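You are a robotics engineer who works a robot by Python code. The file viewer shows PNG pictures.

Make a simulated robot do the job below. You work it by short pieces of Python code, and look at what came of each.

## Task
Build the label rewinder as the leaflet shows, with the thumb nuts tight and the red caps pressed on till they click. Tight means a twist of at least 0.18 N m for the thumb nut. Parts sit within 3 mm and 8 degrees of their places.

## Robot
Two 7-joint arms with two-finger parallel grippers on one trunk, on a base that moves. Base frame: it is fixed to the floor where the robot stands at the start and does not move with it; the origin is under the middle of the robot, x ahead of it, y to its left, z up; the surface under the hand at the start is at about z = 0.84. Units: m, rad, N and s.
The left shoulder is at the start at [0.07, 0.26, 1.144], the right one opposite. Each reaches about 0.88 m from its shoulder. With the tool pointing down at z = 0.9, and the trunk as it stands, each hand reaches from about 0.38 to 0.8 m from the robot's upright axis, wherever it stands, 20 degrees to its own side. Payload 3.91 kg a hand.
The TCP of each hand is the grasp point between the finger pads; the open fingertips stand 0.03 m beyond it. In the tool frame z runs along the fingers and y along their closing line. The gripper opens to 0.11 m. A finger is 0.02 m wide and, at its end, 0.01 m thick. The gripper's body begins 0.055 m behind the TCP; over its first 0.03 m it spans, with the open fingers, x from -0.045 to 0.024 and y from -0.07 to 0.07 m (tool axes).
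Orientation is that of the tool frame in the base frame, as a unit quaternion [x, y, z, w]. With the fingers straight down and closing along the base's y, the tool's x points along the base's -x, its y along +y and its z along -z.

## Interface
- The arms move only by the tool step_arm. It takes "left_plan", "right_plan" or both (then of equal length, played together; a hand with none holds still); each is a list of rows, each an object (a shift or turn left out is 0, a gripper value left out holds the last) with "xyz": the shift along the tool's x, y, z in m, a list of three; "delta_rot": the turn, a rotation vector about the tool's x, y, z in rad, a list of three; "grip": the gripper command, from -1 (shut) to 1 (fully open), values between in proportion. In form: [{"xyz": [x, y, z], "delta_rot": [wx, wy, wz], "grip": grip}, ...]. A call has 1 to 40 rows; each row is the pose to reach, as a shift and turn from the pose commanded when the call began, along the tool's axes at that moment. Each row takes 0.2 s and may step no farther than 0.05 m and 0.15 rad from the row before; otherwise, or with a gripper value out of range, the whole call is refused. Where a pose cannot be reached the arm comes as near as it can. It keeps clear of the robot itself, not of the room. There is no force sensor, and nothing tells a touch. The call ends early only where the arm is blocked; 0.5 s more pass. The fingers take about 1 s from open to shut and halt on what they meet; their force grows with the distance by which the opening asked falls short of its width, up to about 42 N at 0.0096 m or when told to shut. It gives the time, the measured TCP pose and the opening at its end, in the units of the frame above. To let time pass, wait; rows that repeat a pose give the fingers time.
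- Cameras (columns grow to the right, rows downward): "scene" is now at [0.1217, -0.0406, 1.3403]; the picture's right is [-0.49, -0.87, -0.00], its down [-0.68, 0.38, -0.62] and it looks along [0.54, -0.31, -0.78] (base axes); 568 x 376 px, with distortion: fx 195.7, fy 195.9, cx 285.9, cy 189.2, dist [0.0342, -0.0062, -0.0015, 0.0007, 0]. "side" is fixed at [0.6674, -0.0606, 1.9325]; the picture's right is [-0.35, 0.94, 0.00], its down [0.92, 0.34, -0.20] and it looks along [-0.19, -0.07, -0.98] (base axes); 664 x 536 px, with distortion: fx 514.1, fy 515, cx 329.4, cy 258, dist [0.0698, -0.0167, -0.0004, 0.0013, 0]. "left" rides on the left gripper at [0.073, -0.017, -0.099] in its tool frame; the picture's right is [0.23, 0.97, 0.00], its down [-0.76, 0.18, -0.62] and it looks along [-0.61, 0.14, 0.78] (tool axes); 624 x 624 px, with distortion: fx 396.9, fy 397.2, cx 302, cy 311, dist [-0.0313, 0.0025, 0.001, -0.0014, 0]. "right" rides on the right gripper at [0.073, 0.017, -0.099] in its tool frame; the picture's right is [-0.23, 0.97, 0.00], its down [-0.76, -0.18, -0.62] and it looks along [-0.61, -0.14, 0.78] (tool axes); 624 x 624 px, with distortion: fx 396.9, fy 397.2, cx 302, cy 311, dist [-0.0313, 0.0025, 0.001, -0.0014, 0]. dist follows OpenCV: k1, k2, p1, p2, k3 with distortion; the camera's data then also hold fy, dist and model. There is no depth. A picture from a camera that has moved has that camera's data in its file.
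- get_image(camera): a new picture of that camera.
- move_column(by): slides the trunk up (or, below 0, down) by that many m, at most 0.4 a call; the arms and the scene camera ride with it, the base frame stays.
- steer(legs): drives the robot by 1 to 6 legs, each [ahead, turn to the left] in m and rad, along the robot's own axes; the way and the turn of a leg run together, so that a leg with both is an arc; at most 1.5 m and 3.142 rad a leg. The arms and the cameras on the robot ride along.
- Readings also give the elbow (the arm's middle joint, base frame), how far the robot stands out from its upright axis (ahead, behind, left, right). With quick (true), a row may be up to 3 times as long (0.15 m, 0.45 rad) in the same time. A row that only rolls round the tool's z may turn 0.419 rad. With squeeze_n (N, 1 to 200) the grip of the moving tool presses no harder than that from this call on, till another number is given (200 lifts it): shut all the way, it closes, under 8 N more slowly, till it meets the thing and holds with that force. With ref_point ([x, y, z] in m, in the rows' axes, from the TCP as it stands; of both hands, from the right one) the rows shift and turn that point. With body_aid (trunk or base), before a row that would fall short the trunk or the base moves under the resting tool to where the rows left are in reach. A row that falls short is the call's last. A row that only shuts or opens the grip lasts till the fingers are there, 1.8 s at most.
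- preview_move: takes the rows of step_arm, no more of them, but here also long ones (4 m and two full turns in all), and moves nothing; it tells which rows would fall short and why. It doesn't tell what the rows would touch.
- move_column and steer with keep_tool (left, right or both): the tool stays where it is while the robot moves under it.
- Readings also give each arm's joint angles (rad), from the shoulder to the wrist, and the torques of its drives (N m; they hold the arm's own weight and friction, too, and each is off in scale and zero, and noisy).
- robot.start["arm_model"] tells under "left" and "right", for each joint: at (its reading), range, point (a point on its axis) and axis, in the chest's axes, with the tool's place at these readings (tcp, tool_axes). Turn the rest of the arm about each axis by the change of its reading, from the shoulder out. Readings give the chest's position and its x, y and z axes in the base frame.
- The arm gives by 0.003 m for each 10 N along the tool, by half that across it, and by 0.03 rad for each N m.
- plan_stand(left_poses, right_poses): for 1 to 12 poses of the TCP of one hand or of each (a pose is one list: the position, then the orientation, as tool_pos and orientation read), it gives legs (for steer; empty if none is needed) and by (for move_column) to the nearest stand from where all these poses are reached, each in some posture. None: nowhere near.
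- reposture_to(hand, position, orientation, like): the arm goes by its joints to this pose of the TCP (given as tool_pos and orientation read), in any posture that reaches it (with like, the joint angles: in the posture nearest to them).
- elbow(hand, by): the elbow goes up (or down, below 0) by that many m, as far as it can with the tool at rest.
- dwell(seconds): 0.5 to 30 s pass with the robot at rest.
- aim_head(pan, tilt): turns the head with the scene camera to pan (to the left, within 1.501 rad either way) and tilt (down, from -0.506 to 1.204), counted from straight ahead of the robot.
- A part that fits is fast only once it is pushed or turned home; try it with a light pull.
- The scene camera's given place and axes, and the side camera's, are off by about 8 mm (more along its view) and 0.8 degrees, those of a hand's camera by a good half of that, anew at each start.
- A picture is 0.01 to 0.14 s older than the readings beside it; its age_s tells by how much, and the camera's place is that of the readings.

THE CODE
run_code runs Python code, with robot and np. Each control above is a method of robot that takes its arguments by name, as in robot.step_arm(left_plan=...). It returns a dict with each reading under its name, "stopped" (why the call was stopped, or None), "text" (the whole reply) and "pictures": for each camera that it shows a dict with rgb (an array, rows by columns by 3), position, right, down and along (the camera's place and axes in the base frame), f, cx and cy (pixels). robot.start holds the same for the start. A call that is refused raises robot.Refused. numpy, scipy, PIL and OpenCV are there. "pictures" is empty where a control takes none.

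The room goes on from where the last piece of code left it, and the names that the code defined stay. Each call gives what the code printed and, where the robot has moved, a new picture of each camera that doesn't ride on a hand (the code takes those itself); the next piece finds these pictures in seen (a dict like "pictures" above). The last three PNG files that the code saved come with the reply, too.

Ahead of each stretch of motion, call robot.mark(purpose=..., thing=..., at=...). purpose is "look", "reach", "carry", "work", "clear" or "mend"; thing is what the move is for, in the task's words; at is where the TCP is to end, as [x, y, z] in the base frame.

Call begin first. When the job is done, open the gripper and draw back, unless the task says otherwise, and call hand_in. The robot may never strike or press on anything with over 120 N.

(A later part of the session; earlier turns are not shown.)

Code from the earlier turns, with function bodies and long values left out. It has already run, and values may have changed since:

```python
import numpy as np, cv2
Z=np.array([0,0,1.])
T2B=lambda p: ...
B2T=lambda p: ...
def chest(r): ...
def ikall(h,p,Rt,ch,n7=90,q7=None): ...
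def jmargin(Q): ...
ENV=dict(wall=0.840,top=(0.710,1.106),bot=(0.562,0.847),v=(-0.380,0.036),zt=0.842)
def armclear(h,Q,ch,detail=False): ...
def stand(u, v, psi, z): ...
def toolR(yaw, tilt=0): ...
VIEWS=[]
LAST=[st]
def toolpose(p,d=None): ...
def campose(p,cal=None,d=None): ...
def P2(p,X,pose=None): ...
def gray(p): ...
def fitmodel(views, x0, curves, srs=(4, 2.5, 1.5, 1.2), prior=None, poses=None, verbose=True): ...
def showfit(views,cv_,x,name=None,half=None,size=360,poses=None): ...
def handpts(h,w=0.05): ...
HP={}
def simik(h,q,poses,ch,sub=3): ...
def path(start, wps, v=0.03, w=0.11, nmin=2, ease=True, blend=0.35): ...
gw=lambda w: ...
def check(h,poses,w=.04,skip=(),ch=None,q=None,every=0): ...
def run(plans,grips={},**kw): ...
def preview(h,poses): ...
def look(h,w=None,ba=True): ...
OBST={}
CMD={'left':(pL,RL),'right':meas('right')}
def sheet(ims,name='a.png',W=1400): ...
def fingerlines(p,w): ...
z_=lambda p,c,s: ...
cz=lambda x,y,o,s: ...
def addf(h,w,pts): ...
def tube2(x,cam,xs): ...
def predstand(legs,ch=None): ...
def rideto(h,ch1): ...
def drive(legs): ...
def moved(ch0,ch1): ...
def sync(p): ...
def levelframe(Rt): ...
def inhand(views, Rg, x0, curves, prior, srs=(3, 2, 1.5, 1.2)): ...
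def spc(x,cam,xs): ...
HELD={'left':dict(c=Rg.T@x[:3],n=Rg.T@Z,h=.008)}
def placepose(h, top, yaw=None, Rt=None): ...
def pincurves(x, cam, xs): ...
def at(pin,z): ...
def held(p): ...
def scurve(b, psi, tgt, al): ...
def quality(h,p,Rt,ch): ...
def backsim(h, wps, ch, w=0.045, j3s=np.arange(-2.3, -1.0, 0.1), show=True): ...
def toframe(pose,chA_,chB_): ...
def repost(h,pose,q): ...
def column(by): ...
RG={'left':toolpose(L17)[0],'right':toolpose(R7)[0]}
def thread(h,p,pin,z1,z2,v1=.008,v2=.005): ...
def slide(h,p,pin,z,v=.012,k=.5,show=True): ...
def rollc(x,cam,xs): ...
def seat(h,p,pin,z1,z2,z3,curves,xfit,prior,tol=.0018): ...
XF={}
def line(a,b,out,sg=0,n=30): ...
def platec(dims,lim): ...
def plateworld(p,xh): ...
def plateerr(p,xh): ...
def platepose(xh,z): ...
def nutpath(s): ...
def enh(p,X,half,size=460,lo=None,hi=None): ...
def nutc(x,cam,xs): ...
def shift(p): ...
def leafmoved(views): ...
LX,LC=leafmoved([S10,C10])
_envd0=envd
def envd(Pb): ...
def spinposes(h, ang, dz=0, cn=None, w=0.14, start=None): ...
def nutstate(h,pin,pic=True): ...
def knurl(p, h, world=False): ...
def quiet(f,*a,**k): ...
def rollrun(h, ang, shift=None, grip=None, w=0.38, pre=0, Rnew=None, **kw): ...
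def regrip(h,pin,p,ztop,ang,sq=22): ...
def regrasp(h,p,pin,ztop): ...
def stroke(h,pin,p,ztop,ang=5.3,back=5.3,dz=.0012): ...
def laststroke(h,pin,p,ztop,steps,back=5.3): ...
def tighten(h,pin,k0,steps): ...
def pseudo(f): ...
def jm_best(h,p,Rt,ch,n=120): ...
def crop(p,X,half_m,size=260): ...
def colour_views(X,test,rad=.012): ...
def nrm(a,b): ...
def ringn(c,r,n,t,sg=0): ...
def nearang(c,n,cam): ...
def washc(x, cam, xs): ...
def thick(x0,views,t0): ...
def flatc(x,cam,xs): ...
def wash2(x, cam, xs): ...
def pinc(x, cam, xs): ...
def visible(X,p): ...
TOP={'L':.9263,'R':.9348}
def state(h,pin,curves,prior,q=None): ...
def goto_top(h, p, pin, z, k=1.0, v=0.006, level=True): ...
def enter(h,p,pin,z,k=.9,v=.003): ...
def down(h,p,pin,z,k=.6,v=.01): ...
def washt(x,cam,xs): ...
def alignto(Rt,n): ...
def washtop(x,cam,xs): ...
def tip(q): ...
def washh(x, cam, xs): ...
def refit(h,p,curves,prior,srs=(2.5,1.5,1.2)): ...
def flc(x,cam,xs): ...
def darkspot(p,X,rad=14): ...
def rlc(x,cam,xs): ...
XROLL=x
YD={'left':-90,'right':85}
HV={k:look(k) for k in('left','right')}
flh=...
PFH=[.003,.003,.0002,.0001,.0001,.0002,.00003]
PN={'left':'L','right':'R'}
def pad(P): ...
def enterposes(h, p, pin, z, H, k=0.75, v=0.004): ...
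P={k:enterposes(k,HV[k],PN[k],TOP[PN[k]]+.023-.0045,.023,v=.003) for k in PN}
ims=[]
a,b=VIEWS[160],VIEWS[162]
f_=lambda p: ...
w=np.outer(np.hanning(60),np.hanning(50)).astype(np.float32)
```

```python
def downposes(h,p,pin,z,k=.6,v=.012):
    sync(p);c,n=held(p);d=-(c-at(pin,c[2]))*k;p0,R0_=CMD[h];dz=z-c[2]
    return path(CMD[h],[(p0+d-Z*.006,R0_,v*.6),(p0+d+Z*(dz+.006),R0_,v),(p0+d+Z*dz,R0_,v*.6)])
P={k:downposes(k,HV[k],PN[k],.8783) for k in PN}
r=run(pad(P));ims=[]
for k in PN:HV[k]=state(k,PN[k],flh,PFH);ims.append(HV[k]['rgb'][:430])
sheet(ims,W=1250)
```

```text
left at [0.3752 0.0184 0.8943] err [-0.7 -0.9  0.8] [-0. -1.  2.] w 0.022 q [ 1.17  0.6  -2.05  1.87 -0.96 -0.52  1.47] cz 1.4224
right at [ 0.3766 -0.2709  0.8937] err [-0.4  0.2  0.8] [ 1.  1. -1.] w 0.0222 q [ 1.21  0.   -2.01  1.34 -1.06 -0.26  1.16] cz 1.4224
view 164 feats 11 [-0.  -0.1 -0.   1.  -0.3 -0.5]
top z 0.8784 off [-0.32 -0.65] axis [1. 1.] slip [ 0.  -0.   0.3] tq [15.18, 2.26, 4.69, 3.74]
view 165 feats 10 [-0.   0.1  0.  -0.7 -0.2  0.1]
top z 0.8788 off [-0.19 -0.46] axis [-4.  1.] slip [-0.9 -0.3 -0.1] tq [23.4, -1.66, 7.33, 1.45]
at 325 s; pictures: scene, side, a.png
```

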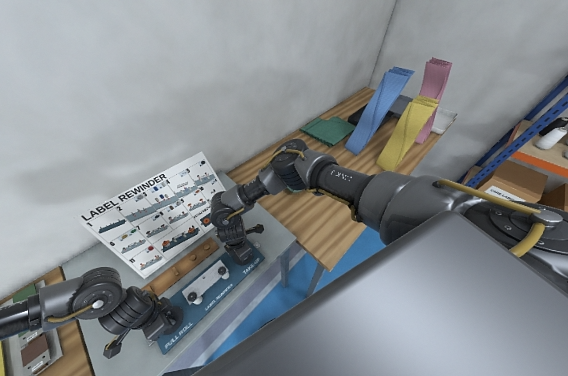

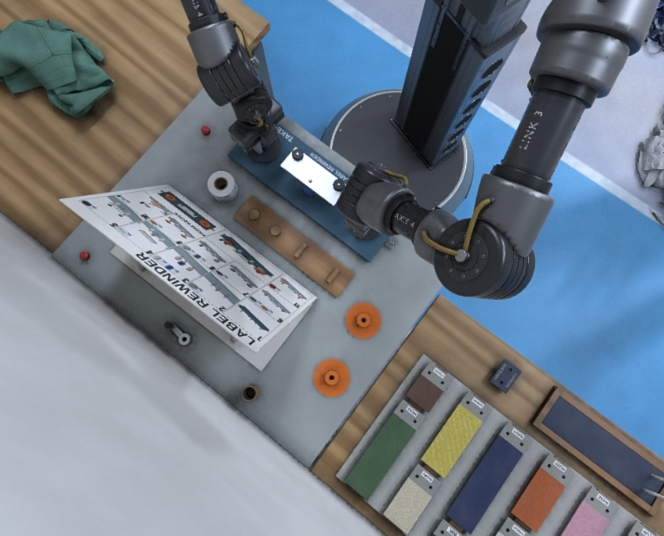

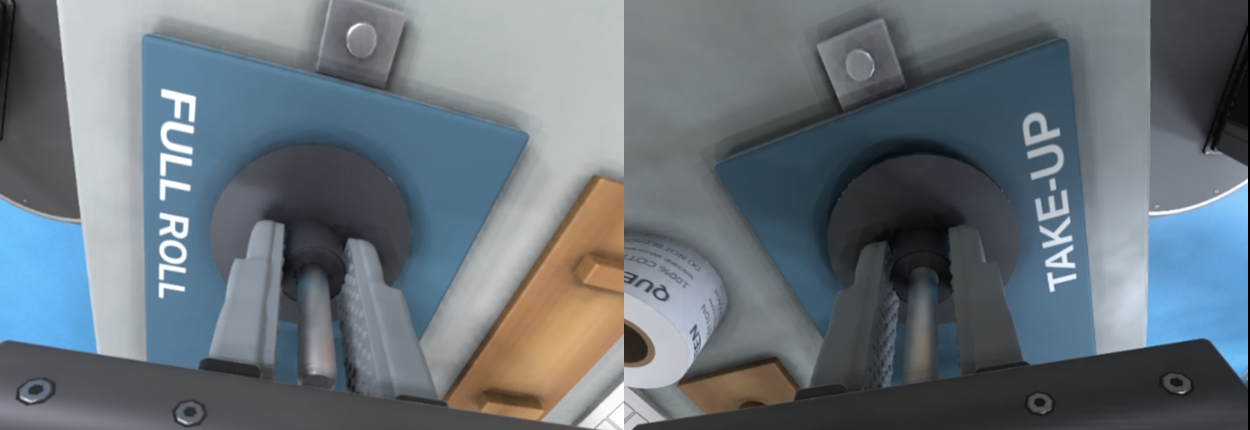

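```python
for pin in 'LR':OBST['fl'+pin]=(*B2T(at(pin,0))[:2],.038,.858);OBST['hub'+pin]=(*B2T(at(pin,0))[:2],.0112,.878)
h='left';p0,R0_=CMD[h];GR=np.r_[XROLL[:2],.881];yr=-100
wl=[(p0+Z*.08,R0_,.035),(T2B([.43,-.09,.995]),toolR(-95)),(GR+T2B([-.015,.04,.095]),toolR(yr)),(GR+Z*.045,toolR(yr),.025)]
pl=path(CMD[h],wl,v=.045);Q=check(h,pl,.07,every=3);check(h,path(pl[-1],[(GR,toolR(yr),.012)]),.074,q=Q[-1],skip=('roll',))
h='right';p0,R0_=CMD[h];wr=[(p0+Z*.085,R0_,.035),(T2B([.365,-.36,1.0]),toolR(88)),(T2B([.37,-.49,1.0]),toolR(90))]
pr=path(CMD[h],wr,v=.05);check(h,pr,.04);print(len(pl),len(pr))
for a,b in zip(pl,pad({0:pl,1:pr})[1]):print(B2T(a[0]-b[0]).round(2),end='')
```

```text
left 14 rows; ikerr 0.1 jm 0.09(j2) hand [292.  44.  47.] arm [304. 152. 152. 285.  91.  97.] {'roll': 18, 'flL': 18} low 0.8764 q [ 1.25 -0.31 -2.14  0.52 -1.06  0.23  1.08]
    [0.376 0.019 0.906] [ 1.19  0.61 -2.04  1.92 -1.   -0.51  1.51] [426. 153. 157.] [366. 247. 256.]
    [ 0.389 -0.008  0.979] [ 1.35  0.57 -1.99  2.04 -1.16 -0.41  1.69] [412. 171. 174.] [349. 281. 283.]
    [ 0.442 -0.119  0.991] [ 1.4   0.3  -1.93  1.7  -1.18 -0.21  1.57] [357. 132. 146.] [332. 244. 246.]
    [ 0.487 -0.23   0.974] [ 1.38 -0.02 -1.96  1.15 -1.14 -0.02  1.31] [311.  85. 102.] [316. 198. 201.]
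    [ 0.505 -0.277  0.931] [ 1.27 -0.27 -2.1   0.61 -1.07  0.18  1.11] [293.  48.  52.] [306. 156. 156.]
    [ 0.506 -0.281  0.926] [ 1.25 -0.31 -2.14  0.52 -1.06  0.23  1.08] [292.  44.  47.] [304. 152. 152.]
left 6 rows; ikerr 8.6 jm 0.04(j2) hand [292.  20.  23.] arm [303. 138. 138. 330.  70.  87.] {'flR': 41, 'hubR': 64} low 0.8510 q [ 1.18 -0.36 -2.44  0.45 -0.87  0.42  1.23]
right 9 rows; ikerr 0.0 jm 0.26(j5) hand [423. 168. 162.] arm [406. 251. 255. 396.  91. 121.] {'hubR': 9, 'pinR': 15} low 0.8762 q [ 1.46  0.54 -1.98  1.68 -1.11 -0.14  0.84]
14 9
[-0.    0.29  0.  ][-0.    0.29 -0.  ][ 0.    0.29 -0.  ][ 0.02  0.29 -0.01][ 0.04  0.3  -0.01][ 0.06  0.31 -0.01][ 0.07  0.32 -0.01][ 0.09  0.32 -0.01][ 0.1   0.29 -0.02][ 0.12  0.26 -0.03][ 0.13  0.24 -0.04][ 0.13  0.22 -0.06][ 0.13  0.21 -0.07][ 0.14  0.21 -0.07]
at 325 s; pictures: none, as the robot has not moved
```

```python
h='left';p0,R0_=CMD[h]
def lean(yaw,t):
    Rt=toolR(yaw);return alignto(Rt,(Z*np.cos(np.radians(t))+Rt[:,0]*np.sin(np.radians(t)))) if t else Rt
for yr,tl in ((-60,10),(-60,15),(-75,12),(-75,16),(-90,15)):
    Rg=lean(yr,tl);GR=np.r_[XROLL[:2],.860]-Rg@np.array([0,0,.022])
    wl=[(p0+Z*.08,R0_,.035),(T2B([.43,-.09,.995]),lean((yr-90)/2,tl/2)),(GR+T2B([-.015,.04,.095]),Rg),(GR+Z*.045,Rg,.025)]
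    pl=path(CMD[h],wl,v=.045);Q=quiet(check,h,pl,.07);print(yr,tl);Q=check(h,path(pl[-1],[(GR,Rg,.012)]),.074,q=Q[-1],skip=('roll',))
    c=Rg.T@(np.r_[XROLL[:2],.879]-GR)
    for y2 in (-95,-120):
        Re=lean(y2,tl);e=at('L',.926+.048)-Re@c
        ps=path((GR,Rg),[(GR+Z*.05,Rg),(T2B([.45,-.13,1.0]),lean((yr+y2)/2,tl)),(e+T2B([.01,-.02,.012]),Re),(e,Re),(e-Z*.076,Re)],v=.03);print('    ',y2,end=' ');check(h,ps,.058,q=Q[-1],skip=('roll','pinL','hubL'))
```

```text
-60 10
left 6 rows; ikerr 0.0 jm 0.27(j2) hand [297.  23.  39.] arm [312. 145. 147. 286.  58. 102.] {'flR': 46, 'pinR': 61} low 0.8504 q [ 1.15 -0.13 -1.95  0.75 -0.88 -0.09  1.73]
     -95 left 18 rows; ikerr 0.0 jm 0.29(j2) hand [297.  35.  44.] arm [313. 152. 153. 272.  70. 106.] {'flL': 11, 'nutC': 41} low 0.8620 q [ 1.14  0.75 -2.03  1.92 -0.75 -0.47  1.17]
     -120 left 18 rows; ikerr 0.0 jm 0.29(j2) hand [297.  35.  44.] arm [313. 152. 153. 273.  70. 106.] {'flL': 11, 'nutC': 44} low 0.8620 q [ 1.21  0.71 -2.11  1.88 -0.75 -0.36  0.78]
-60 15
left 6 rows; ikerr 0.0 jm 0.36(j2) hand [298.  23.  39.] arm [317. 153. 157. 275.  52. 108.] {'flR': 44, 'pinR': 56} low 0.8497 q [ 1.14 -0.04 -1.91  0.9  -0.8  -0.2   1.74]
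     -95 left 18 rows; ikerr 0.0 jm 0.37(j2) hand [301.  35.  44.] arm [317. 159. 163. 267.  63. 112.] {'flL': 11, 'nutC': 41} low 0.8613 q [ 1.12  0.82 -2.02  1.92 -0.64 -0.43  1.06]
     -120 left 18 rows; ikerr 0.0 jm 0.37(j2) hand [301.  35.  44.] arm [317. 159. 163. 268.  63. 112.] {'flL': 11, 'nutC': 43} low 0.8613 q [ 1.2   0.75 -2.1   1.86 -0.68 -0.27  0.69]
-75 12
left 6 rows; ikerr 0.0 jm 0.31(j2) hand [294.  22.  28.] arm [306. 139. 143. 282.  56. 105.] {'flR': 40, 'hubR': 63} low 0.8501 q [ 1.16 -0.1  -1.96  0.78 -0.84 -0.04  1.47]
     -95 left 18 rows; ikerr 0.0 jm 0.32(j2) hand [295.  34.  38.] arm [306. 145. 149. 270.  67. 109.] {'flL': 11, 'nutC': 41} low 0.8617 q [ 1.12  0.78 -2.01  1.92 -0.71 -0.46  1.12]
     -120 left 18 rows; ikerr 0.0 jm 0.32(j2) hand [295.  34.  38.] arm [306. 145. 149. 271.  67. 109.] {'flL': 11, 'nutC': 44} low 0.8617 q [ 1.2   0.73 -2.09  1.87 -0.73 -0.32  0.74]
-75 16
left 6 rows; ikerr 0.0 jm 0.38(j2) hand [294.  22.  28.] arm [307. 141. 149. 273.  50. 110.] {'flR': 39, 'hubR': 62} low 0.8496 q [ 1.14 -0.03 -1.92  0.89 -0.77 -0.1   1.46]
     -95 left 18 rows; ikerr 0.0 jm 0.39(j2) hand [296.  34.  38.] arm [307. 147. 155. 266.  62. 114.] {'flL': 11, 'nutC': 41} low 0.8612 q [ 1.1   0.83 -1.99  1.92 -0.63 -0.42  1.03]
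     -120 left 18 rows; ikerr 0.0 jm 0.39(j2) hand [296.  34.  38.] arm [307. 147. 155. 267.  62. 114.] {'flL': 11, 'nutC': 44} low 0.8611 q [ 1.18  0.77 -2.08  1.85 -0.68 -0.25  0.67]
-90 15
left 6 rows; ikerr 0.0 jm 0.34(j2) hand [294.  21.  24.] arm [296. 128. 136. 277.  52. 108.] {'flR': 40, 'hubR': 64} low 0.8497 q [ 1.16 -0.07 -1.96  0.78 -0.79  0.04  1.2 ]
     -95 left 18 rows; ikerr 0.0 jm 0.35(j2) hand [295.  33.  36.] arm [296. 134. 141. 269.  64. 112.] {'flL': 11, 'nutC': 41} low 0.8613 q [ 1.09  0.82 -1.98  1.92 -0.66 -0.43  1.05]
     -120 left 18 rows; ikerr 0.0 jm 0.35(j2) hand [295.  33.  36.] arm [296. 134. 141. 270.  64. 112.] {'flL': 11, 'nutC': 45} low 0.8613 q [ 1.18  0.76 -2.06  1.85 -0.7  -0.27  0.68]
at 325 s; pictures: none, as the robot has not moved
```

```python
h='left';p0,R0_=CMD[h];yr,tl=-65,12
Rg=lean(yr,tl);GR=np.r_[XROLL[:2],.860]-Rg@np.array([0,0,.022])
wl=[(p0+Z*.08,R0_,.035),(T2B([.43,-.09,.995]),lean(-80,tl/2)),(GR+T2B([-.015,.04,.095]),Rg),(GR+Z*.045,Rg,.025)]
pl=path(CMD[h],wl,v=.045);check(h,pl,.07)
robot.mark(purpose='clear',thing='dark flanges',at=(p0+Z*.08).tolist())
run({k:[CMD[k]] for k in PN},{k:gw(.036) for k in PN})
ims=[]
for k in PN:
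    p=look(k);x=fitmodel([p],np.r_[at(PN[k],.8778),0,0,.0053,.038],lambda x,cam,xs:flh(x,cam,xs)[1:3],srs=(2.5,1.5,1.2),prior=[.0003,.0003,.004,.0001,.0001,.0002,.00003]);print(k,'hub top',B2T(x[:3]))
robot.mark(purpose='reach',thing='label roll',at=GR.tolist())
r=run(pad({'left':pl,'right':pr}),{'left':[gw(.036)]*3+list(np.linspace(gw(.04),gw(.076),6)),'right':gw(.036)})
L60=look('left');PR=[.004,.004,.0002,.0002,.0002,.0002];XROLL[5]=.0124
x=fitmodel([L60],XROLL,rlc,srs=(5,2.5,1.2),prior=PR);print(B2T(x[:3]-XROLL[:3])*1000,x[3:]);xr=x
sheet([L60['rgb'][:430],showfit([L60],rlc,x,size=330)],W=1000)
```

```text
left 14 rows; ikerr 0.1 jm 0.33(j5) hand [297.  46.  53.] arm [311. 170. 172. 273.  91. 117.] {'roll': 18, 'flL': 18} low 0.8763 q [ 1.23 -0.03 -1.88  0.99 -0.93 -0.16  1.73]
left at [0.3766 0.019  0.8935] err [ 0.6 -0.3  0. ] [-0. -1.  2.] w 0.0362 q [ 1.17  0.6  -2.05  1.87 -0.96 -0.52  1.47] cz 1.4223
right at [ 0.3768 -0.2707  0.8934] err [-0.2  0.4  0.5] [ 1.  1. -1.] w 0.0363 q [ 1.21  0.   -2.01  1.34 -1.06 -0.26  1.16] cz 1.4223
view 166 feats 10 [ 0.1 -0.   0.3 -0.1 -0.2 -0.2]
   n 43 / 60 rms 0.15 sd [0.14 0.09 0.34 0.06 0.05 0.2  0.03]
left hub top [0.3763 0.0192 0.8786]
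view 167 feats 9 [-0.1  0.1 -0.1 -0.6 -0.2  0.1]
   n 44 / 60 rms 0.16 sd [0.11 0.09 0.3  0.07 0.04 0.2  0.03]
right hub top [ 0.3773 -0.2697  0.8791]
left at [ 0.5041 -0.2783  0.9254] err [-0.4 -1.5 -1.1] [-3.  2.  2.] w 0.0764 q [ 1.22 -0.03 -1.86  0.97 -0.94 -0.18  1.71] cz 1.4239
right at [ 0.3692 -0.4893  0.999 ] err [-0.8  0.7 -1. ] [2. 1. 3.] w 0.0363 q [ 1.46  0.54 -1.98  1.68 -1.11 -0.15  0.85] cz 1.4239
view 168 feats 2 [ 0.1  0.   0.1  0.2  0.7 -0.2]
   n 135 / 136 rms 0.13 sd [0.05 0.14 0.19 0.05 0.03 0.03]
[ 0.0114 -0.226   0.0003] [0.0291 0.0153 0.0125]
at 329 s; pictures: scene, side, a.png
```

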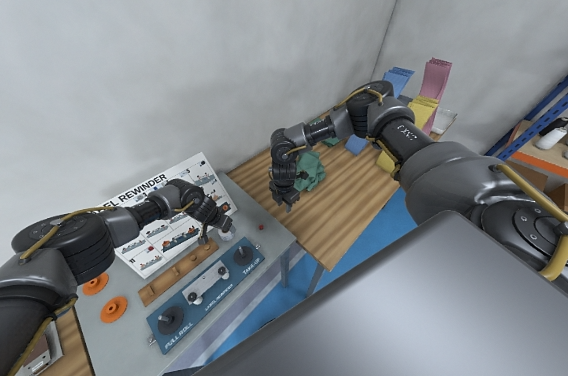

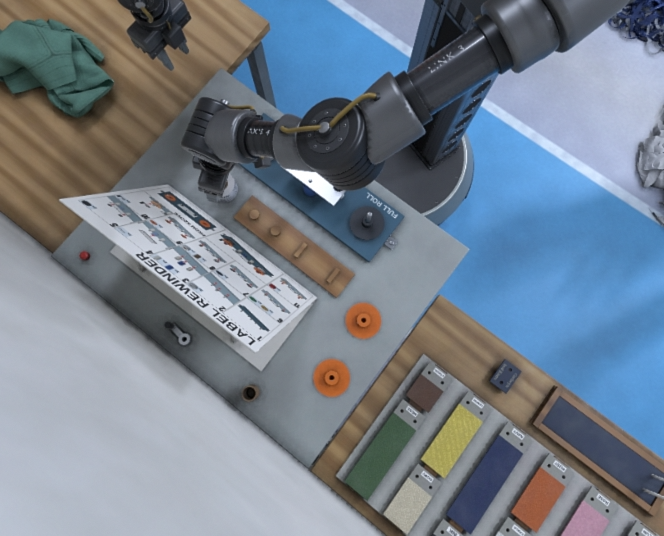

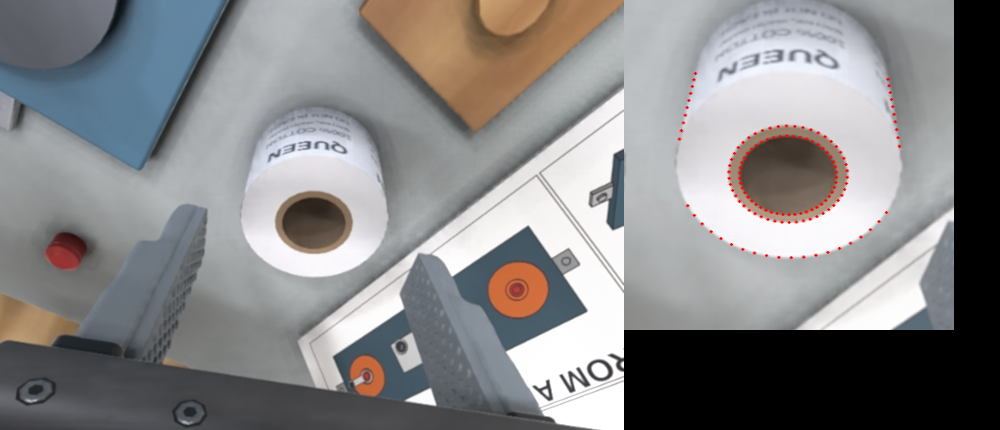

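```python
h='left';sync(L60);GR=np.r_[xr[:2],.860]-Rg@np.array([0,0,.022])
r=run({h:path(CMD[h],[(GR,Rg,.015)])})
r=run({h:[CMD[h]]},{h:-1},squeeze_n=25)
L61=look(h,ba=False);Rt,t=toolpose(L61);RG[h]=Rt
def rlh(x,cam,xs):
    # top centre(3), tilt(2), core R, bore r, R
    n=nrm(x[3]*100,x[4]*100);a=nearang(xs[:3],nrm(xs[3]*100,xs[4]*100),cam);t=np.linspace(0,6.28,48,endpoint=False);s=np.linspace(-.8,.8,24)
    return [ringn(x[:3],x[5],n,t,1),ringn(x[:3]-n*.04,x[7],n,a+s,0),ringn(x[:3],x[7],n,a+np.pi+s*.8,0)]
XF[h]=np.r_[xr[:2]-t[:2],.879-t[2],0,0,.0153,.0124,.0291];HELD[h]=dict(c=Rt.T@XF[h][:3],n=Rt.T@Z);PRH=[.003,.003,.0005,.0001,.0001,.0001,.0001,.0001]
im=refit(h,L61,rlh,PRH,srs=(4,2,1.2));sheet([L61['rgb'][100:430],im],W=1000)
```

```text
left at [ 0.5049 -0.2782  0.8801] err [ 0.4 -1.2 -1.4] [-5. -5. -4.] w 0.0764 q [ 1.14 -0.08 -1.9   0.81 -0.86 -0.14  1.62] cz 1.4239
left at [ 0.5052 -0.278   0.8803] err [ 0.6 -0.9 -1.2] [-2. -5. -4.] w 0.0572 q [ 1.14 -0.08 -1.89  0.8  -0.86 -0.14  1.62] cz 1.4239
in hand [-4.3  0.2  3.8] [-0.211  0.    -0.978] change [-0.4  0.3  1.1]
at 332 s; pictures: scene, side, a.png
```

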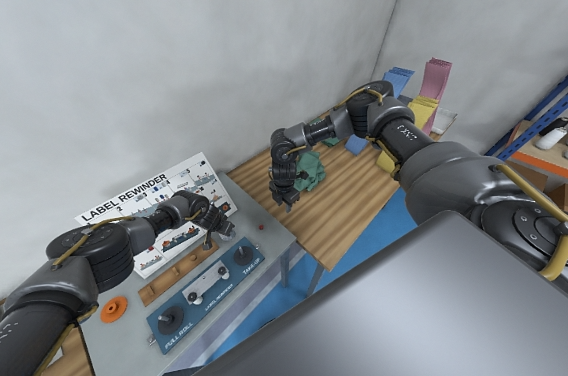

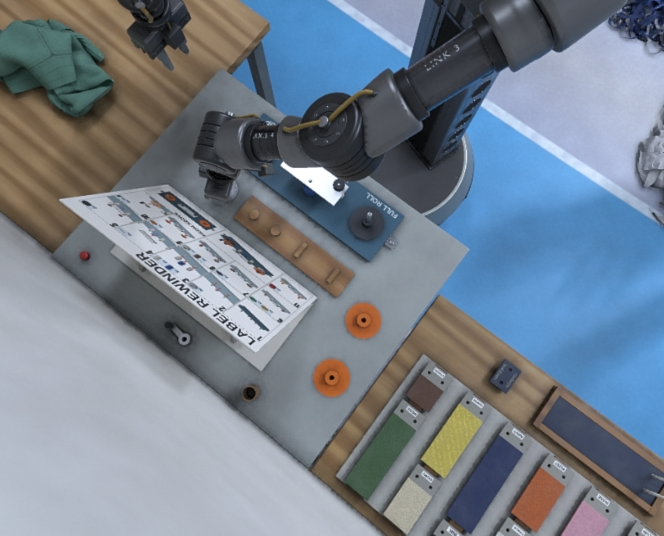

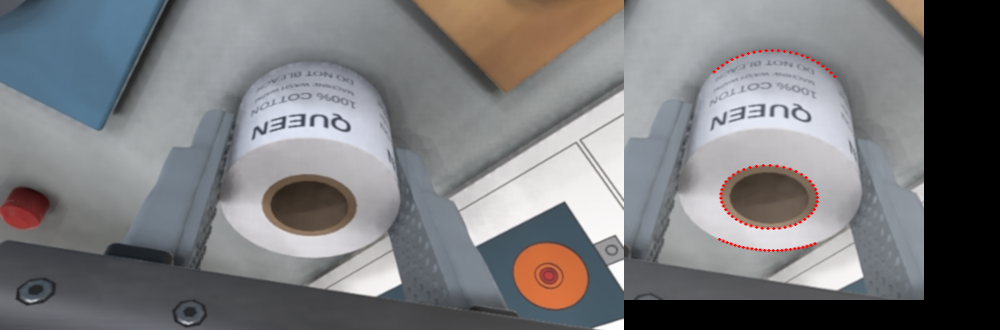

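```python
h='left';OBST.pop('roll');p0,R0_=CMD[h]
e=placepose(h,at('L',.8785+.04+.005),Rt=lean(-95,tl))
wps=[(p0+Z*.05+T2B([-.005,.005,0]),R0_,.025),(T2B([.47,-.16,.995]),lean(-75,tl)),(T2B([.41,-.04,1.0]),lean(-90,tl)),(e[0]+Z*.066,e[1],.03),(e[0]+Z*.045,e[1],.015),(*e,.015)]
ps=path(CMD[h],wps,v=.04);check(h,ps,.058,skip=('pinL','hubL'))
C=np.array([B2T(p+Rt@HELD[h]['c']-Z*.04) for p,Rt in ps]);print({n_:round(1000*np.min(np.maximum(np.hypot(C[:,0]-o[0],C[:,1]-o[1])-.03-o[2],C[:,2]-o[3]))) for n_,o in OBST.items() if n_ in('pinR','nutA','nutC','rolB')});print(((C-B2T(at('L',0)))*1000).round()[-10:])
robot.mark(purpose='carry',thing='label roll',at=(e[0]-Z*.025).tolist())
r=run({h:ps});L62=state(h,'L',rlh,PRH);sheet([L62['rgb'][:430],L62['im']],W=1000)
```

```text
left 18 rows; ikerr 0.1 jm 0.34(j2) hand [298.  34.  42.] arm [311. 151. 154. 268.  65. 108.] {'flL': 37, 'nutC': 46} low 0.8596 q [ 1.14  0.82 -1.94  1.99 -0.8  -0.47  1.16]
{'pinR': 84, 'rolB': 50, 'nutA': 61, 'nutC': 32}
[[ 49. -94. 956.]
 [ 33. -63. 956.]
 [ 19. -36. 954.]
 [  7. -13. 950.]
 [  1.  -1. 940.]
 [  0.  -0. 927.]
 [  0.  -0. 912.]
 [  0.  -0. 898.]
 [  0.  -0. 888.]
 [  0.  -0. 883.]]
left at [0.3758 0.0252 0.9247] err [-0.9  0.3 -1.6] [-3.  3. -6.] w 0.0574 q [ 1.16  0.81 -1.99  1.99 -0.76 -0.46  1.17] cz 1.425
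view 170 feats 9 [ 0.  -0.1  0.2  0.4 -0.2  0.1]
top z 0.9226 off [-0.4   0.54] axis [-2. -4.] slip [ 0.2 -0.  -0.2] tq [16.1, 4.21, 5.75, 4.72]
at 336 s; pictures: scene, side, a.png
```

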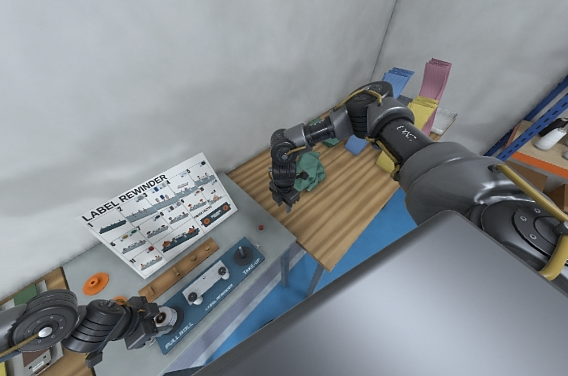

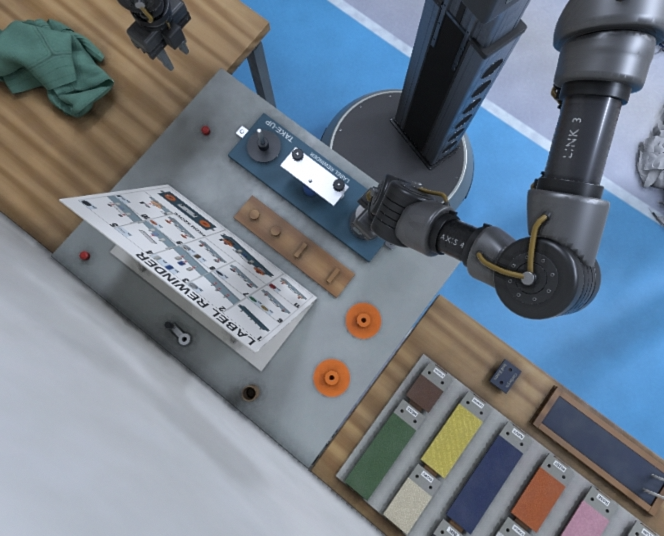

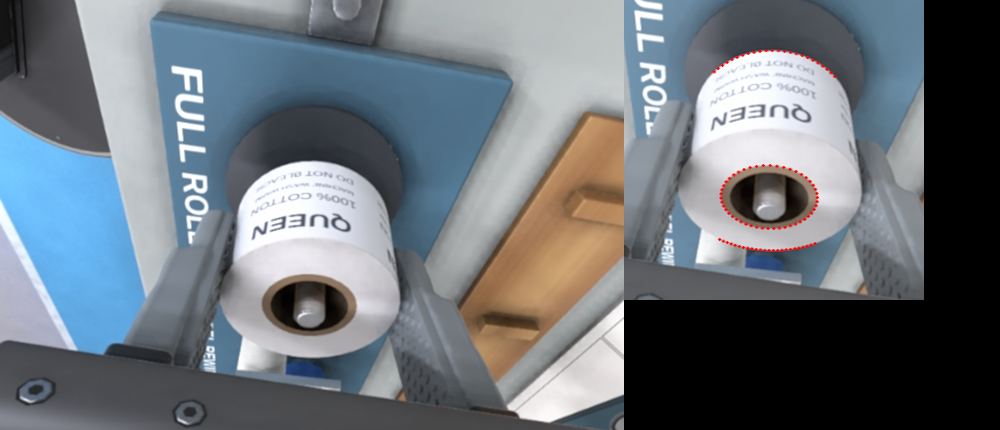

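```python
h='left'
enter(h,L62,'L',.8785+.04-.005,k=.6,v=.004);L63=state(h,'L',rlh,PRH)
if L63['z']<.8785+.04-.003 and np.linalg.norm(L63['slip'])<.001:
    sync(L63);r=run({h:path(CMD[h],[(CMD[h][0]+Z*(.8985-L63['z']),CMD[h][1],.006)])});L64=state(h,'L',rlh,PRH);sheet([L64['rgb'][:430],L64['im']],W=1000)
else:sheet([L63['rgb'][:430],L63['im']],W=1000)
```

```text
left at [0.3781 0.0241 0.9156] err [ 1.6 -1.  -0.7] [-0. -1. -2.] w 0.0574 q [ 1.14  0.8  -1.99  1.96 -0.75 -0.46  1.15] cz 1.4249
view 171 feats 4 [ 0.1  0.1  0.1 -0.8  0.6  0.2]
top z 0.9135 off [0.8 0.3] axis [-3. -3.] slip [ 0.2 -0.1 -0.2] tq [15.21, 3.73, 5.4, 5.22]
left at [0.3762 0.0253 0.9007] err [-1.2  0.2 -0.6] [ 0.  0. -2.] w 0.0574 q [ 1.11  0.79 -1.99  1.92 -0.72 -0.46  1.11] cz 1.4249
view 172 feats 1 [ 0.   0.   0.  -0.3 -0.2  0.2]
top z 0.8985 off [ 0.34 -0.52] axis [-2. -3.] slip [ 0.1 -0.  -0.1] tq [15.05, 3.81, 5.3, 5.24]
at 338 s; pictures: scene, side, a.png
```

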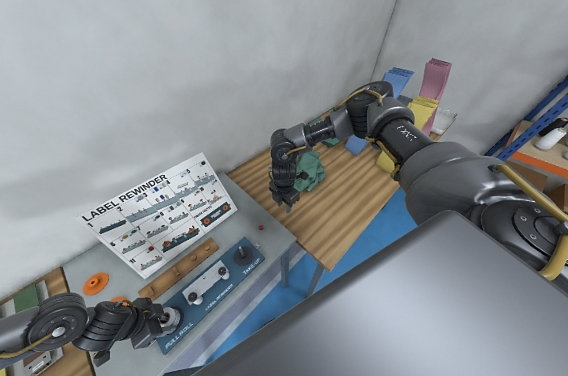

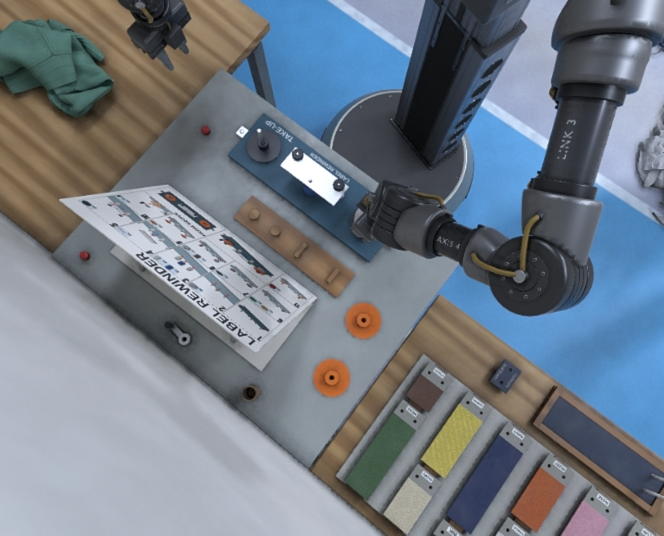

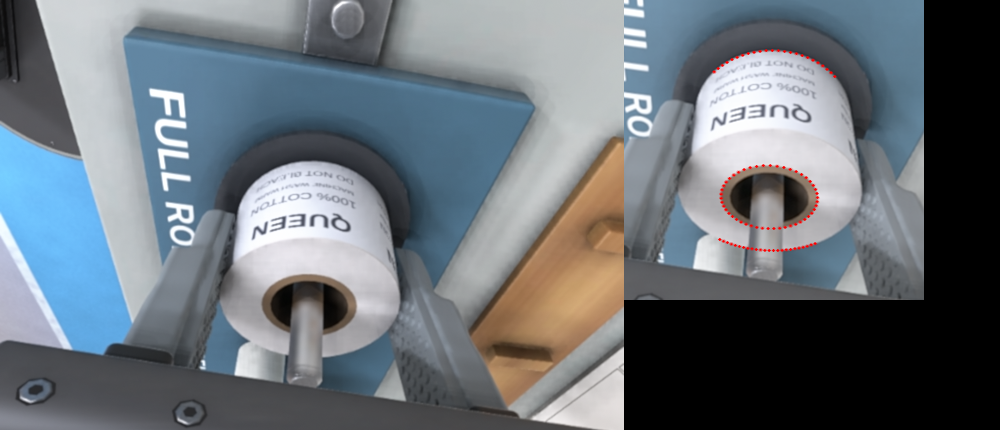

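```python
ENV['top']=(.7245,1.104);ENV['bot']=(.572,.843)
OBST['rollL']=(*B2T(at('L',0))[:2],.03,.8985)
def evalgrasp(h,p,Rt,ch,w,skip,j3s=(-2.3,-1.5)):
    Q=ikall(h,p,Rt,ch,240)
    if len(Q):Q=Q[(jmargin(Q)>.12)&(Q[:,2]<j3s[1])&(Q[:,2]>j3s[0])&(Q[:,1]<1.57)&(Q[:,3]>.45)]
    if not len(Q):return None
    A=armclear(h,Q,ch,True)[:,:4].min(1);i=A.argmax();g=Q[A>min(.008,A.max()-.002)]
    return round(A[i]*1000),Q[i,2].round(2),(g[:,2].min().round(2),g[:,2].max().round(2)),Q[i,3].round(2)
def handcl(h,p,Rt,w,skip):
    if (h,w) not in HP:HP[h,w]=np.vstack(handpts(h,w))
    Pw=p+HP[h,w]@Rt.T;return (envd(Pw).min(0)*1000).round().astype(int).tolist()
fm=lambda o:'-' if o is None else '%d@%.2f[%.2f,%.2f]e%.1f'%(o[0],o[1],*o[2],o[3])
for cz_ in (1.42,1.36,1.30):
  for st in ((.19,-.12,0),(.19,-.12,8),(.19,-.12,-10),(.14,-.15,-16),(.17,-.13,-16),(.15,-.12,15)):
    ch=stand(*st,cz_)
    print(cz_,st,'core L',fm(evalgrasp('left',T2B([.789,.0475,.878]),toolR(-90),ch,.078,())),'| crank L',fm(evalgrasp('left',T2B([.789,-.132,.872]),toolR(-90),ch,.07,())),'| crank R',fm(evalgrasp('right',T2B([.789,-.132,.872]),toolR(90),ch,.07,())),'| red2',fm(evalgrasp('right',T2B([.789,-.415,.874]),toolR(90),ch,.06,())))
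```

```text
1.42 (0.19, -0.12, 0) core L 15@-2.01[-2.23,-1.51]e0.7 | crank L - | crank R - | red2 17@-1.52[-2.28,-1.52]e0.6
1.42 (0.19, -0.12, 8) core L - | crank L - | crank R 4@-2.11[-2.13,-2.11]e0.5 | red2 15@-2.29[-2.29,-1.53]e1.1
1.42 (0.19, -0.12, -10) core L 15@-2.21[-2.29,-2.01]e1.1 | crank L 1@-2.16[-2.29,-2.16]e0.5 | crank R - | red2 -
1.42 (0.14, -0.15, -16) core L 15@-2.06[-2.29,-1.76]e0.9 | crank L 0@-2.29[-2.29,-2.22]e0.5 | crank R - | red2 -
1.42 (0.17, -0.13, -16) core L 15@-2.22[-2.26,-2.00]e1.1 | crank L 12@-1.94[-2.04,-1.84]e0.6 | crank R - | red2 -
1.42 (0.15, -0.12, 15) core L - | crank L - | crank R 0@-2.29[-2.29,-2.17]e0.6 | red2 15@-1.95[-2.28,-1.54]e0.9
1.36 (0.19, -0.12, 0) core L 15@-2.05[-2.20,-1.85]e1.0 | crank L - | crank R - | red2 15@-2.03[-2.27,-1.50]e1.0
1.36 (0.19, -0.12, 8) core L 16@-1.97[-2.10,-1.97]e0.5 | crank L - | crank R 12@-1.95[-2.06,-1.87]e0.8 | red2 16@-2.30[-2.30,-1.93]e1.3
1.36 (0.19, -0.12, -10) core L 17@-2.25[-2.30,-2.01]e1.3 | crank L 12@-1.94[-2.05,-1.86]e0.8 | crank R - | red2 10@-2.03[-2.06,-2.03]e0.5
1.36 (0.14, -0.15, -16) core L 15@-2.10[-2.29,-1.90]e1.2 | crank L 12@-1.86[-1.98,-1.78]e0.7 | crank R - | red2 -
1.36 (0.17, -0.13, -16) core L 17@-2.29[-2.29,-2.03]e1.3 | crank L 12@-1.97[-2.08,-1.88]e0.9 | crank R - | red2 -
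1.36 (0.15, -0.12, 15) core L - | crank L - | crank R 12@-1.90[-2.02,-1.83]e0.8 | red2 15@-2.17[-2.27,-1.67]e1.2
1.3 (0.19, -0.12, 0) core L 14@-2.01[-2.18,-1.86]e1.1 | crank L - | crank R 13@-1.86[-1.92,-1.74]e0.6 | red2 15@-2.02[-2.26,-1.74]e1.2
1.3 (0.19, -0.12, 8) core L 15@-1.90[-2.08,-1.69]e0.8 | crank L - | crank R 13@-1.89[-1.98,-1.80]e1.0 | red2 16@-2.26[-2.26,-1.94]e1.4
1.3 (0.19, -0.12, -10) core L 17@-2.16[-2.28,-1.98]e1.4 | crank L 13@-1.88[-2.01,-1.83]e1.0 | crank R - | red2 17@-1.84[-2.00,-1.57]e0.7
1.3 (0.14, -0.15, -16) core L 15@-2.08[-2.25,-1.89]e1.3 | crank L 12@-1.86[-1.95,-1.76]e1.0 | crank R - | red2 -
1.3 (0.17, -0.13, -16) core L 17@-2.23[-2.29,-1.96]e1.5 | crank L 13@-1.90[-2.04,-1.80]e1.1 | crank R - | red2 -
1.3 (0.15, -0.12, 15) core L - | crank L - | crank R 13@-1.86[-1.95,-1.81]e1.0 | red2 16@-2.26[-2.26,-1.79]e1.4
at 338 s; pictures: none, as the robot has not moved
```

```python
def simtrip(psi,ur,dz,show=True,vr=-.121,lt=(.70,.15,1.0),rt=(.66,-.50,1.0)):
    ch0=chest(LAST[0]);ch1=stand(ur,vr,psi,ch0[1][2]+dz);out={}
    M=ch0[0]@ch1[0].T;back=lambda p,Rt:(M@(p-ch1[1])+ch0[1],M@Rt)
    for h,tp,yw in (('left',lt,-90),('right',rt,90)):
        tr=(T2B(tp),toolR(yw));pre=back(*tr);p0,R0_=CMD[h]
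        ps=path(CMD[h],([(p0+Z*.075,R0_,.035)] if h=='left' else [])+[pre],v=.045);Q=simik(h,np.array(LAST[0][h+'_joint angles']),ps,ch0)
        if h=='left':w=[(T2B([.775,.11,.97]),toolR(yw)),(T2B([.787,.0475,.925]),toolR(yw),.02),(T2B([.789,.0475,.878]),toolR(yw),.015)]
        else:w=[(T2B([.785,-.46,.96]),toolR(yw)),(T2B([.787,-.33,.93]),toolR(yw),.03),(T2B([.787,-.132,.92]),toolR(yw),.03),(T2B([.789,-.132,.872]),toolR(yw),.015)]
        p2=path(tr,w,v=.035)
        if show:print('  pre',B2T(pre[0]).round(3),Q[-1,:7].round(2),end='\n   ');check(h,p2,.07,skip=('core','crank','crankh'),ch=ch1,q=Q[-1,:7],every=show if show is not True else 0)
        out[h]=(ps,p2)
    return out
for psi,dz in ((6,-.09),(8,-.07),(10,-.07),(10,-.1)):
    print(psi,dz);simtrip(psi,.19,dz)
```

```text
6 -0.09
  pre [ 0.532 -0.057  1.09 ] [ 1.63  0.47 -1.93  1.66 -1.24  0.02  1.08]
   left 12 rows; ikerr 0.1 jm 0.24(j5) hand [12. 26. 63.] arm [ 15.  11.  88. 152.  63. 128.] {'or1': 81, 'or1h': 94} low 0.8480 q [ 1.38 -0.01 -2.07  0.81 -1.07  0.19  0.82]
  pre [ 0.251 -0.644  1.09 ] [ 1.67  1.09 -1.98  1.98 -1.25 -0.08  0.97]
   right 21 rows; ikerr 0.0 jm 0.23(j5) hand [12. 18.  1.] arm [ 13.   9.  60.  71.  57. 124.] {'red2': 61, 'red1': 238} low 0.8420 q [ 1.34 -0.04 -1.99  0.83 -1.12  0.09  1.05]
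8 -0.07
  pre [ 0.534 -0.077  1.07 ] [ 1.59  0.41 -1.94  1.58 -1.21  0.01  1.03]
   left 12 rows; ikerr 0.0 jm 0.27(j5) hand [12. 26. 63.] arm [ 15.   7.  83. 148.  63. 116.] {'or1': 81, 'or1h': 94} low 0.8480 q [ 1.32 -0.13 -2.14  0.61 -1.04  0.27  0.74]
  pre [ 0.233 -0.654  1.07 ] [ 1.62  1.13 -2.    1.98 -1.21 -0.13  0.95]
   right 21 rows; ikerr 0.1 jm 0.27(j5) hand [12. 18.  1.] arm [ 11.  10.  62.  69.  57. 125.] {'red2': 61, 'red1': 238} low 0.8420 q [ 1.31 -0.   -1.99  0.84 -1.09  0.07  1.06]
10 -0.07
  pre [ 0.535 -0.097  1.07 ] [ 1.59  0.36 -1.94  1.54 -1.21  0.03  1.01]
   left 12 rows; ikerr 0.0 jm 0.18(j2) hand [12. 26. 63.] arm [ 15.   1.  75. 145.  63. 107.] {'or1': 81, 'or1h': 94} low 0.8480 q [ 1.3  -0.22 -2.22  0.46 -1.04  0.37  0.71]
  pre [ 0.214 -0.664  1.07 ] [ 1.63  1.19 -2.01  2.   -1.21 -0.14  0.96]
   right 21 rows; ikerr 0.0 jm 0.27(j5) hand [12. 18.  1.] arm [ 10.  10.  60.  60.  57. 131.] {'red2': 61, 'red1': 238} low 0.8420 q [ 1.31  0.06 -1.98  0.92 -1.08  0.04  1.1 ]
10 -0.1
  pre [ 0.535 -0.097  1.1  ] [ 1.64  0.37 -1.92  1.58 -1.24  0.06  1.03]
   left 12 rows; ikerr 0.0 jm 0.23(j5) hand [12. 26. 63.] arm [ 15.   6.  81. 146.  63. 117.] {'or1': 81, 'or1h': 94} low 0.8480 q [ 1.38 -0.16 -2.13  0.64 -1.08  0.29  0.75]
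  pre [ 0.214 -0.664  1.1  ] [ 1.71  1.21 -1.99  2.04 -1.29 -0.09  0.99]
   right 21 rows; ikerr 0.0 jm 0.19(j5) hand [12. 18.  1.] arm [ 12.  10.  63.  50.  57. 137.] {'red2': 61, 'red1': 238} low 0.8420 q [ 1.37  0.09 -1.96  1.02 -1.12  0.04  1.15]
at 338 s; pictures: none, as the robot has not moved
```

```python
pseudo(envd);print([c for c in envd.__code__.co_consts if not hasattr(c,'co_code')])
o=simtrip(6,.19,-.09,show=2)
X=T2B([.807,-.15,.855]);vs=[p for p in VIEWS if p['cam'] in('left','right') and visible(X,p)];print([(p['id'],p.get('n',0)) for p in vs])
ims=[]
for p in vs:
    Rc,t=campose(p)
    if B2T(t)[0]>.70 or t[2]>1.25:ims.append(crop(p,X,.05,310)[0])
sheet(ims[:12],W=1240)
```

```text
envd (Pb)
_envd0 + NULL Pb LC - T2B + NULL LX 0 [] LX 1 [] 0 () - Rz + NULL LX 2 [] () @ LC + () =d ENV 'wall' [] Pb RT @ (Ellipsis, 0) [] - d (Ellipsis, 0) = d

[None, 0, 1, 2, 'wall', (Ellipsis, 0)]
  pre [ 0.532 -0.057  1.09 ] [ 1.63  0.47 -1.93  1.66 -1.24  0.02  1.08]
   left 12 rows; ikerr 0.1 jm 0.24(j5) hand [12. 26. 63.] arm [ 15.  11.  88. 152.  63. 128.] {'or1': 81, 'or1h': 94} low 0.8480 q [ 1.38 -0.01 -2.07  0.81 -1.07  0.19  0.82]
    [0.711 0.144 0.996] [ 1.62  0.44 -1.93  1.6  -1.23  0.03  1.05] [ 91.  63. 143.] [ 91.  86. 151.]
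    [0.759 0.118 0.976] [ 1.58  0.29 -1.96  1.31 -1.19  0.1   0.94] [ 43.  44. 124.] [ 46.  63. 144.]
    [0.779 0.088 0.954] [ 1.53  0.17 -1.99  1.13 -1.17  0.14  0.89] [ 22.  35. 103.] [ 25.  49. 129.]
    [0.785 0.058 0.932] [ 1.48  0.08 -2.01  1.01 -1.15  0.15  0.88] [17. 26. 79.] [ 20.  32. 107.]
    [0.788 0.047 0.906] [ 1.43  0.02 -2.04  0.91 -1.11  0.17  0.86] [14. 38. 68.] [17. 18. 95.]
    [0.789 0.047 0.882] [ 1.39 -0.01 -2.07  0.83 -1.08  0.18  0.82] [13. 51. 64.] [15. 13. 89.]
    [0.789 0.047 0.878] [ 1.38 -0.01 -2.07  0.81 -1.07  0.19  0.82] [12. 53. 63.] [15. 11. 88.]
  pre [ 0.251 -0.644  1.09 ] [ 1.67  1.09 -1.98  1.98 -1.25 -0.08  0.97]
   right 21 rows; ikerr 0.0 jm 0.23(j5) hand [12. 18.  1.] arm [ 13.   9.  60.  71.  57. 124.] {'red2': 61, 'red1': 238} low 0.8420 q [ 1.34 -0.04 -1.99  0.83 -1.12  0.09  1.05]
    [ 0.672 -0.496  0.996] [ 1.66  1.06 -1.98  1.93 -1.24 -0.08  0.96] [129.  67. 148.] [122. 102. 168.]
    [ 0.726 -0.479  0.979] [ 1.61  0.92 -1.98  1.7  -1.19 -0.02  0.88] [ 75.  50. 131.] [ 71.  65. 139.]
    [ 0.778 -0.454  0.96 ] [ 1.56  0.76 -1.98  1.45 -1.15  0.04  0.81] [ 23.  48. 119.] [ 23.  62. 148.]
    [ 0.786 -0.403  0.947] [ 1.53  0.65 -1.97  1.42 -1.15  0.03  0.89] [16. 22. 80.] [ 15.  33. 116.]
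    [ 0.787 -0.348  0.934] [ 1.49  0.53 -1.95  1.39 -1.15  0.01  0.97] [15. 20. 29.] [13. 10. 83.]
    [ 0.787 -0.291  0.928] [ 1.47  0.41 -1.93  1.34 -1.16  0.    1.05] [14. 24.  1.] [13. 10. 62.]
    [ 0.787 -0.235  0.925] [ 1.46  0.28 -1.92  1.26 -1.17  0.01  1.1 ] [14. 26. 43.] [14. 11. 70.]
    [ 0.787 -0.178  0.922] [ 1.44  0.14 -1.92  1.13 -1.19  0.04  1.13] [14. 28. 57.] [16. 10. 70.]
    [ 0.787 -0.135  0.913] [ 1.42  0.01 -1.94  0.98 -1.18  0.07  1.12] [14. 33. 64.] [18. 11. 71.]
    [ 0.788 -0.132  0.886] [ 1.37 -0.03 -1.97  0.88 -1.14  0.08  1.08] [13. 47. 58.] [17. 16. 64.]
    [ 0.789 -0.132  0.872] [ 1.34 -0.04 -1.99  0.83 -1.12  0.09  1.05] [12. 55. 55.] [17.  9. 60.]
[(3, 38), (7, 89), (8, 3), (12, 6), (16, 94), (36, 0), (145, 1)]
at 338 s; pictures: a.png
```

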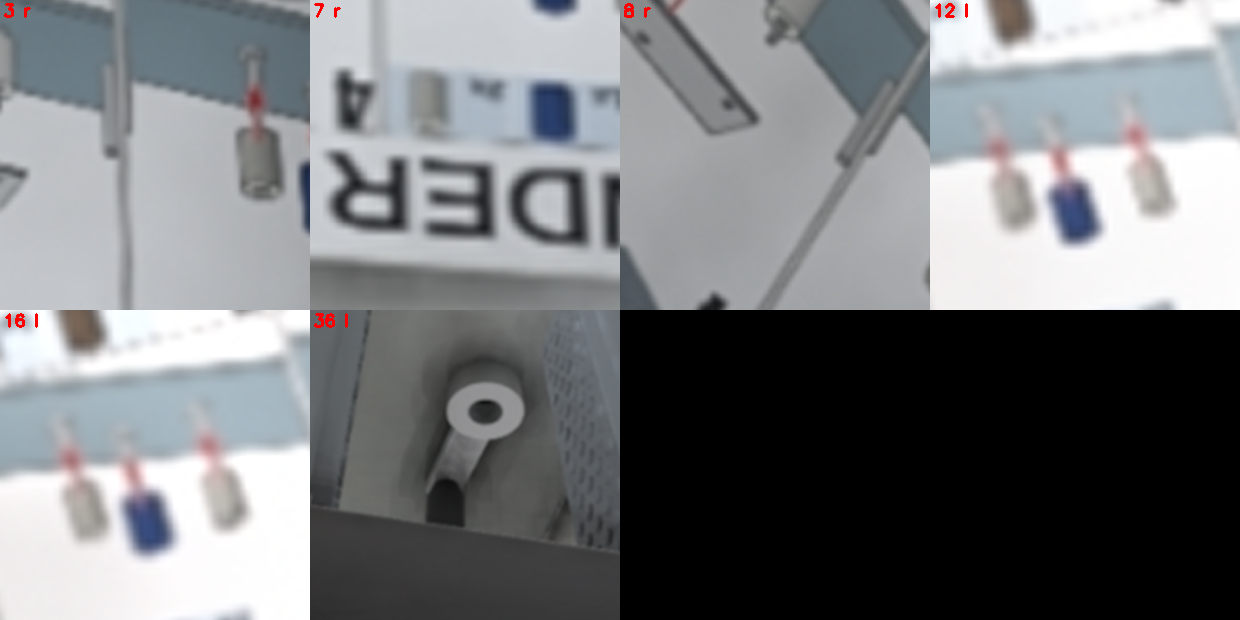

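```python
ENV['top']=(.7205,1.104);ENV['bot']=(.569,.843);print(LX,B2T(LC));pseudo(_envd0)
ims=[]
for X,hm in ((T2B([.807,-.15,.855]),.05),(T2B([.8065,.0475,.865]),.04),(T2B([.804,-.415,.85]),.025)):
    for p in VIEWS:
        if p['cam'] not in('left','right'):continue
        Rc,t=campose(p);Xc=(X-t)@Rc
        if Xc[2]<.03 or np.hypot(*Xc[:2])/Xc[2]>1.1 or B2T(t)[0]<.72:continue
        uv=P2(p,X)
        if 5<uv[0]<619 and 5<uv[1]<400:ims.append(crop(p,X,hm,250)[0])
sheet(ims[:25],W=1250)
```

```text
[ 0.0034 -0.0007  0.0079] [ 0.64  -0.174  0.   ]
envd (Pb)
Pb RT @ =P np array + NULL|self ENV 'top' [] () =t np array + NULL|self ENV 'bot' [] () =b np linalg norm + NULL|self t, b - () =Ln, t b - Ln / =e
P (Ellipsis, 0) [] b 0 [] - =du, P (Ellipsis, 2) [] b 1 [] - =dz
np stack + NULL|self du, e 0 [] * dz, e 1 [] * + P (Ellipsis, 1) [] du, e 1 [] * dz, e 0 [] * - -1 () =Q
sbox + NULL Q 0 ENV 'v' [] 0 [] 0 Ln ENV 'v' [] 1 [] 0.004 () =dl
np maximum + NULL|self P (Ellipsis, 0) [] 0.755 - 0.956 * P (Ellipsis, 2) [] 0.837 - 0.294 * + Q (Ellipsis, 2) [] () =dp np minimum + NULL|self np abs + NULL|self P (Ellipsis, 1) [] 0.047 + () np abs + NULL|self P (Ellipsis, 1) [] 0.3 + () () 0.003 - =dv
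np hypot + NULL|self np maximum + NULL|self dp 0 () np maximum + NULL|self dv 0 () () np minimum + NULL|self np maximum + NULL|self dp, dv () 0 () + =ds
np stack + NULL|self ENV 'wall' [] P (Ellipsis, 0) [] - dl, ds -1 ()
at 338 s; pictures: a.png
```

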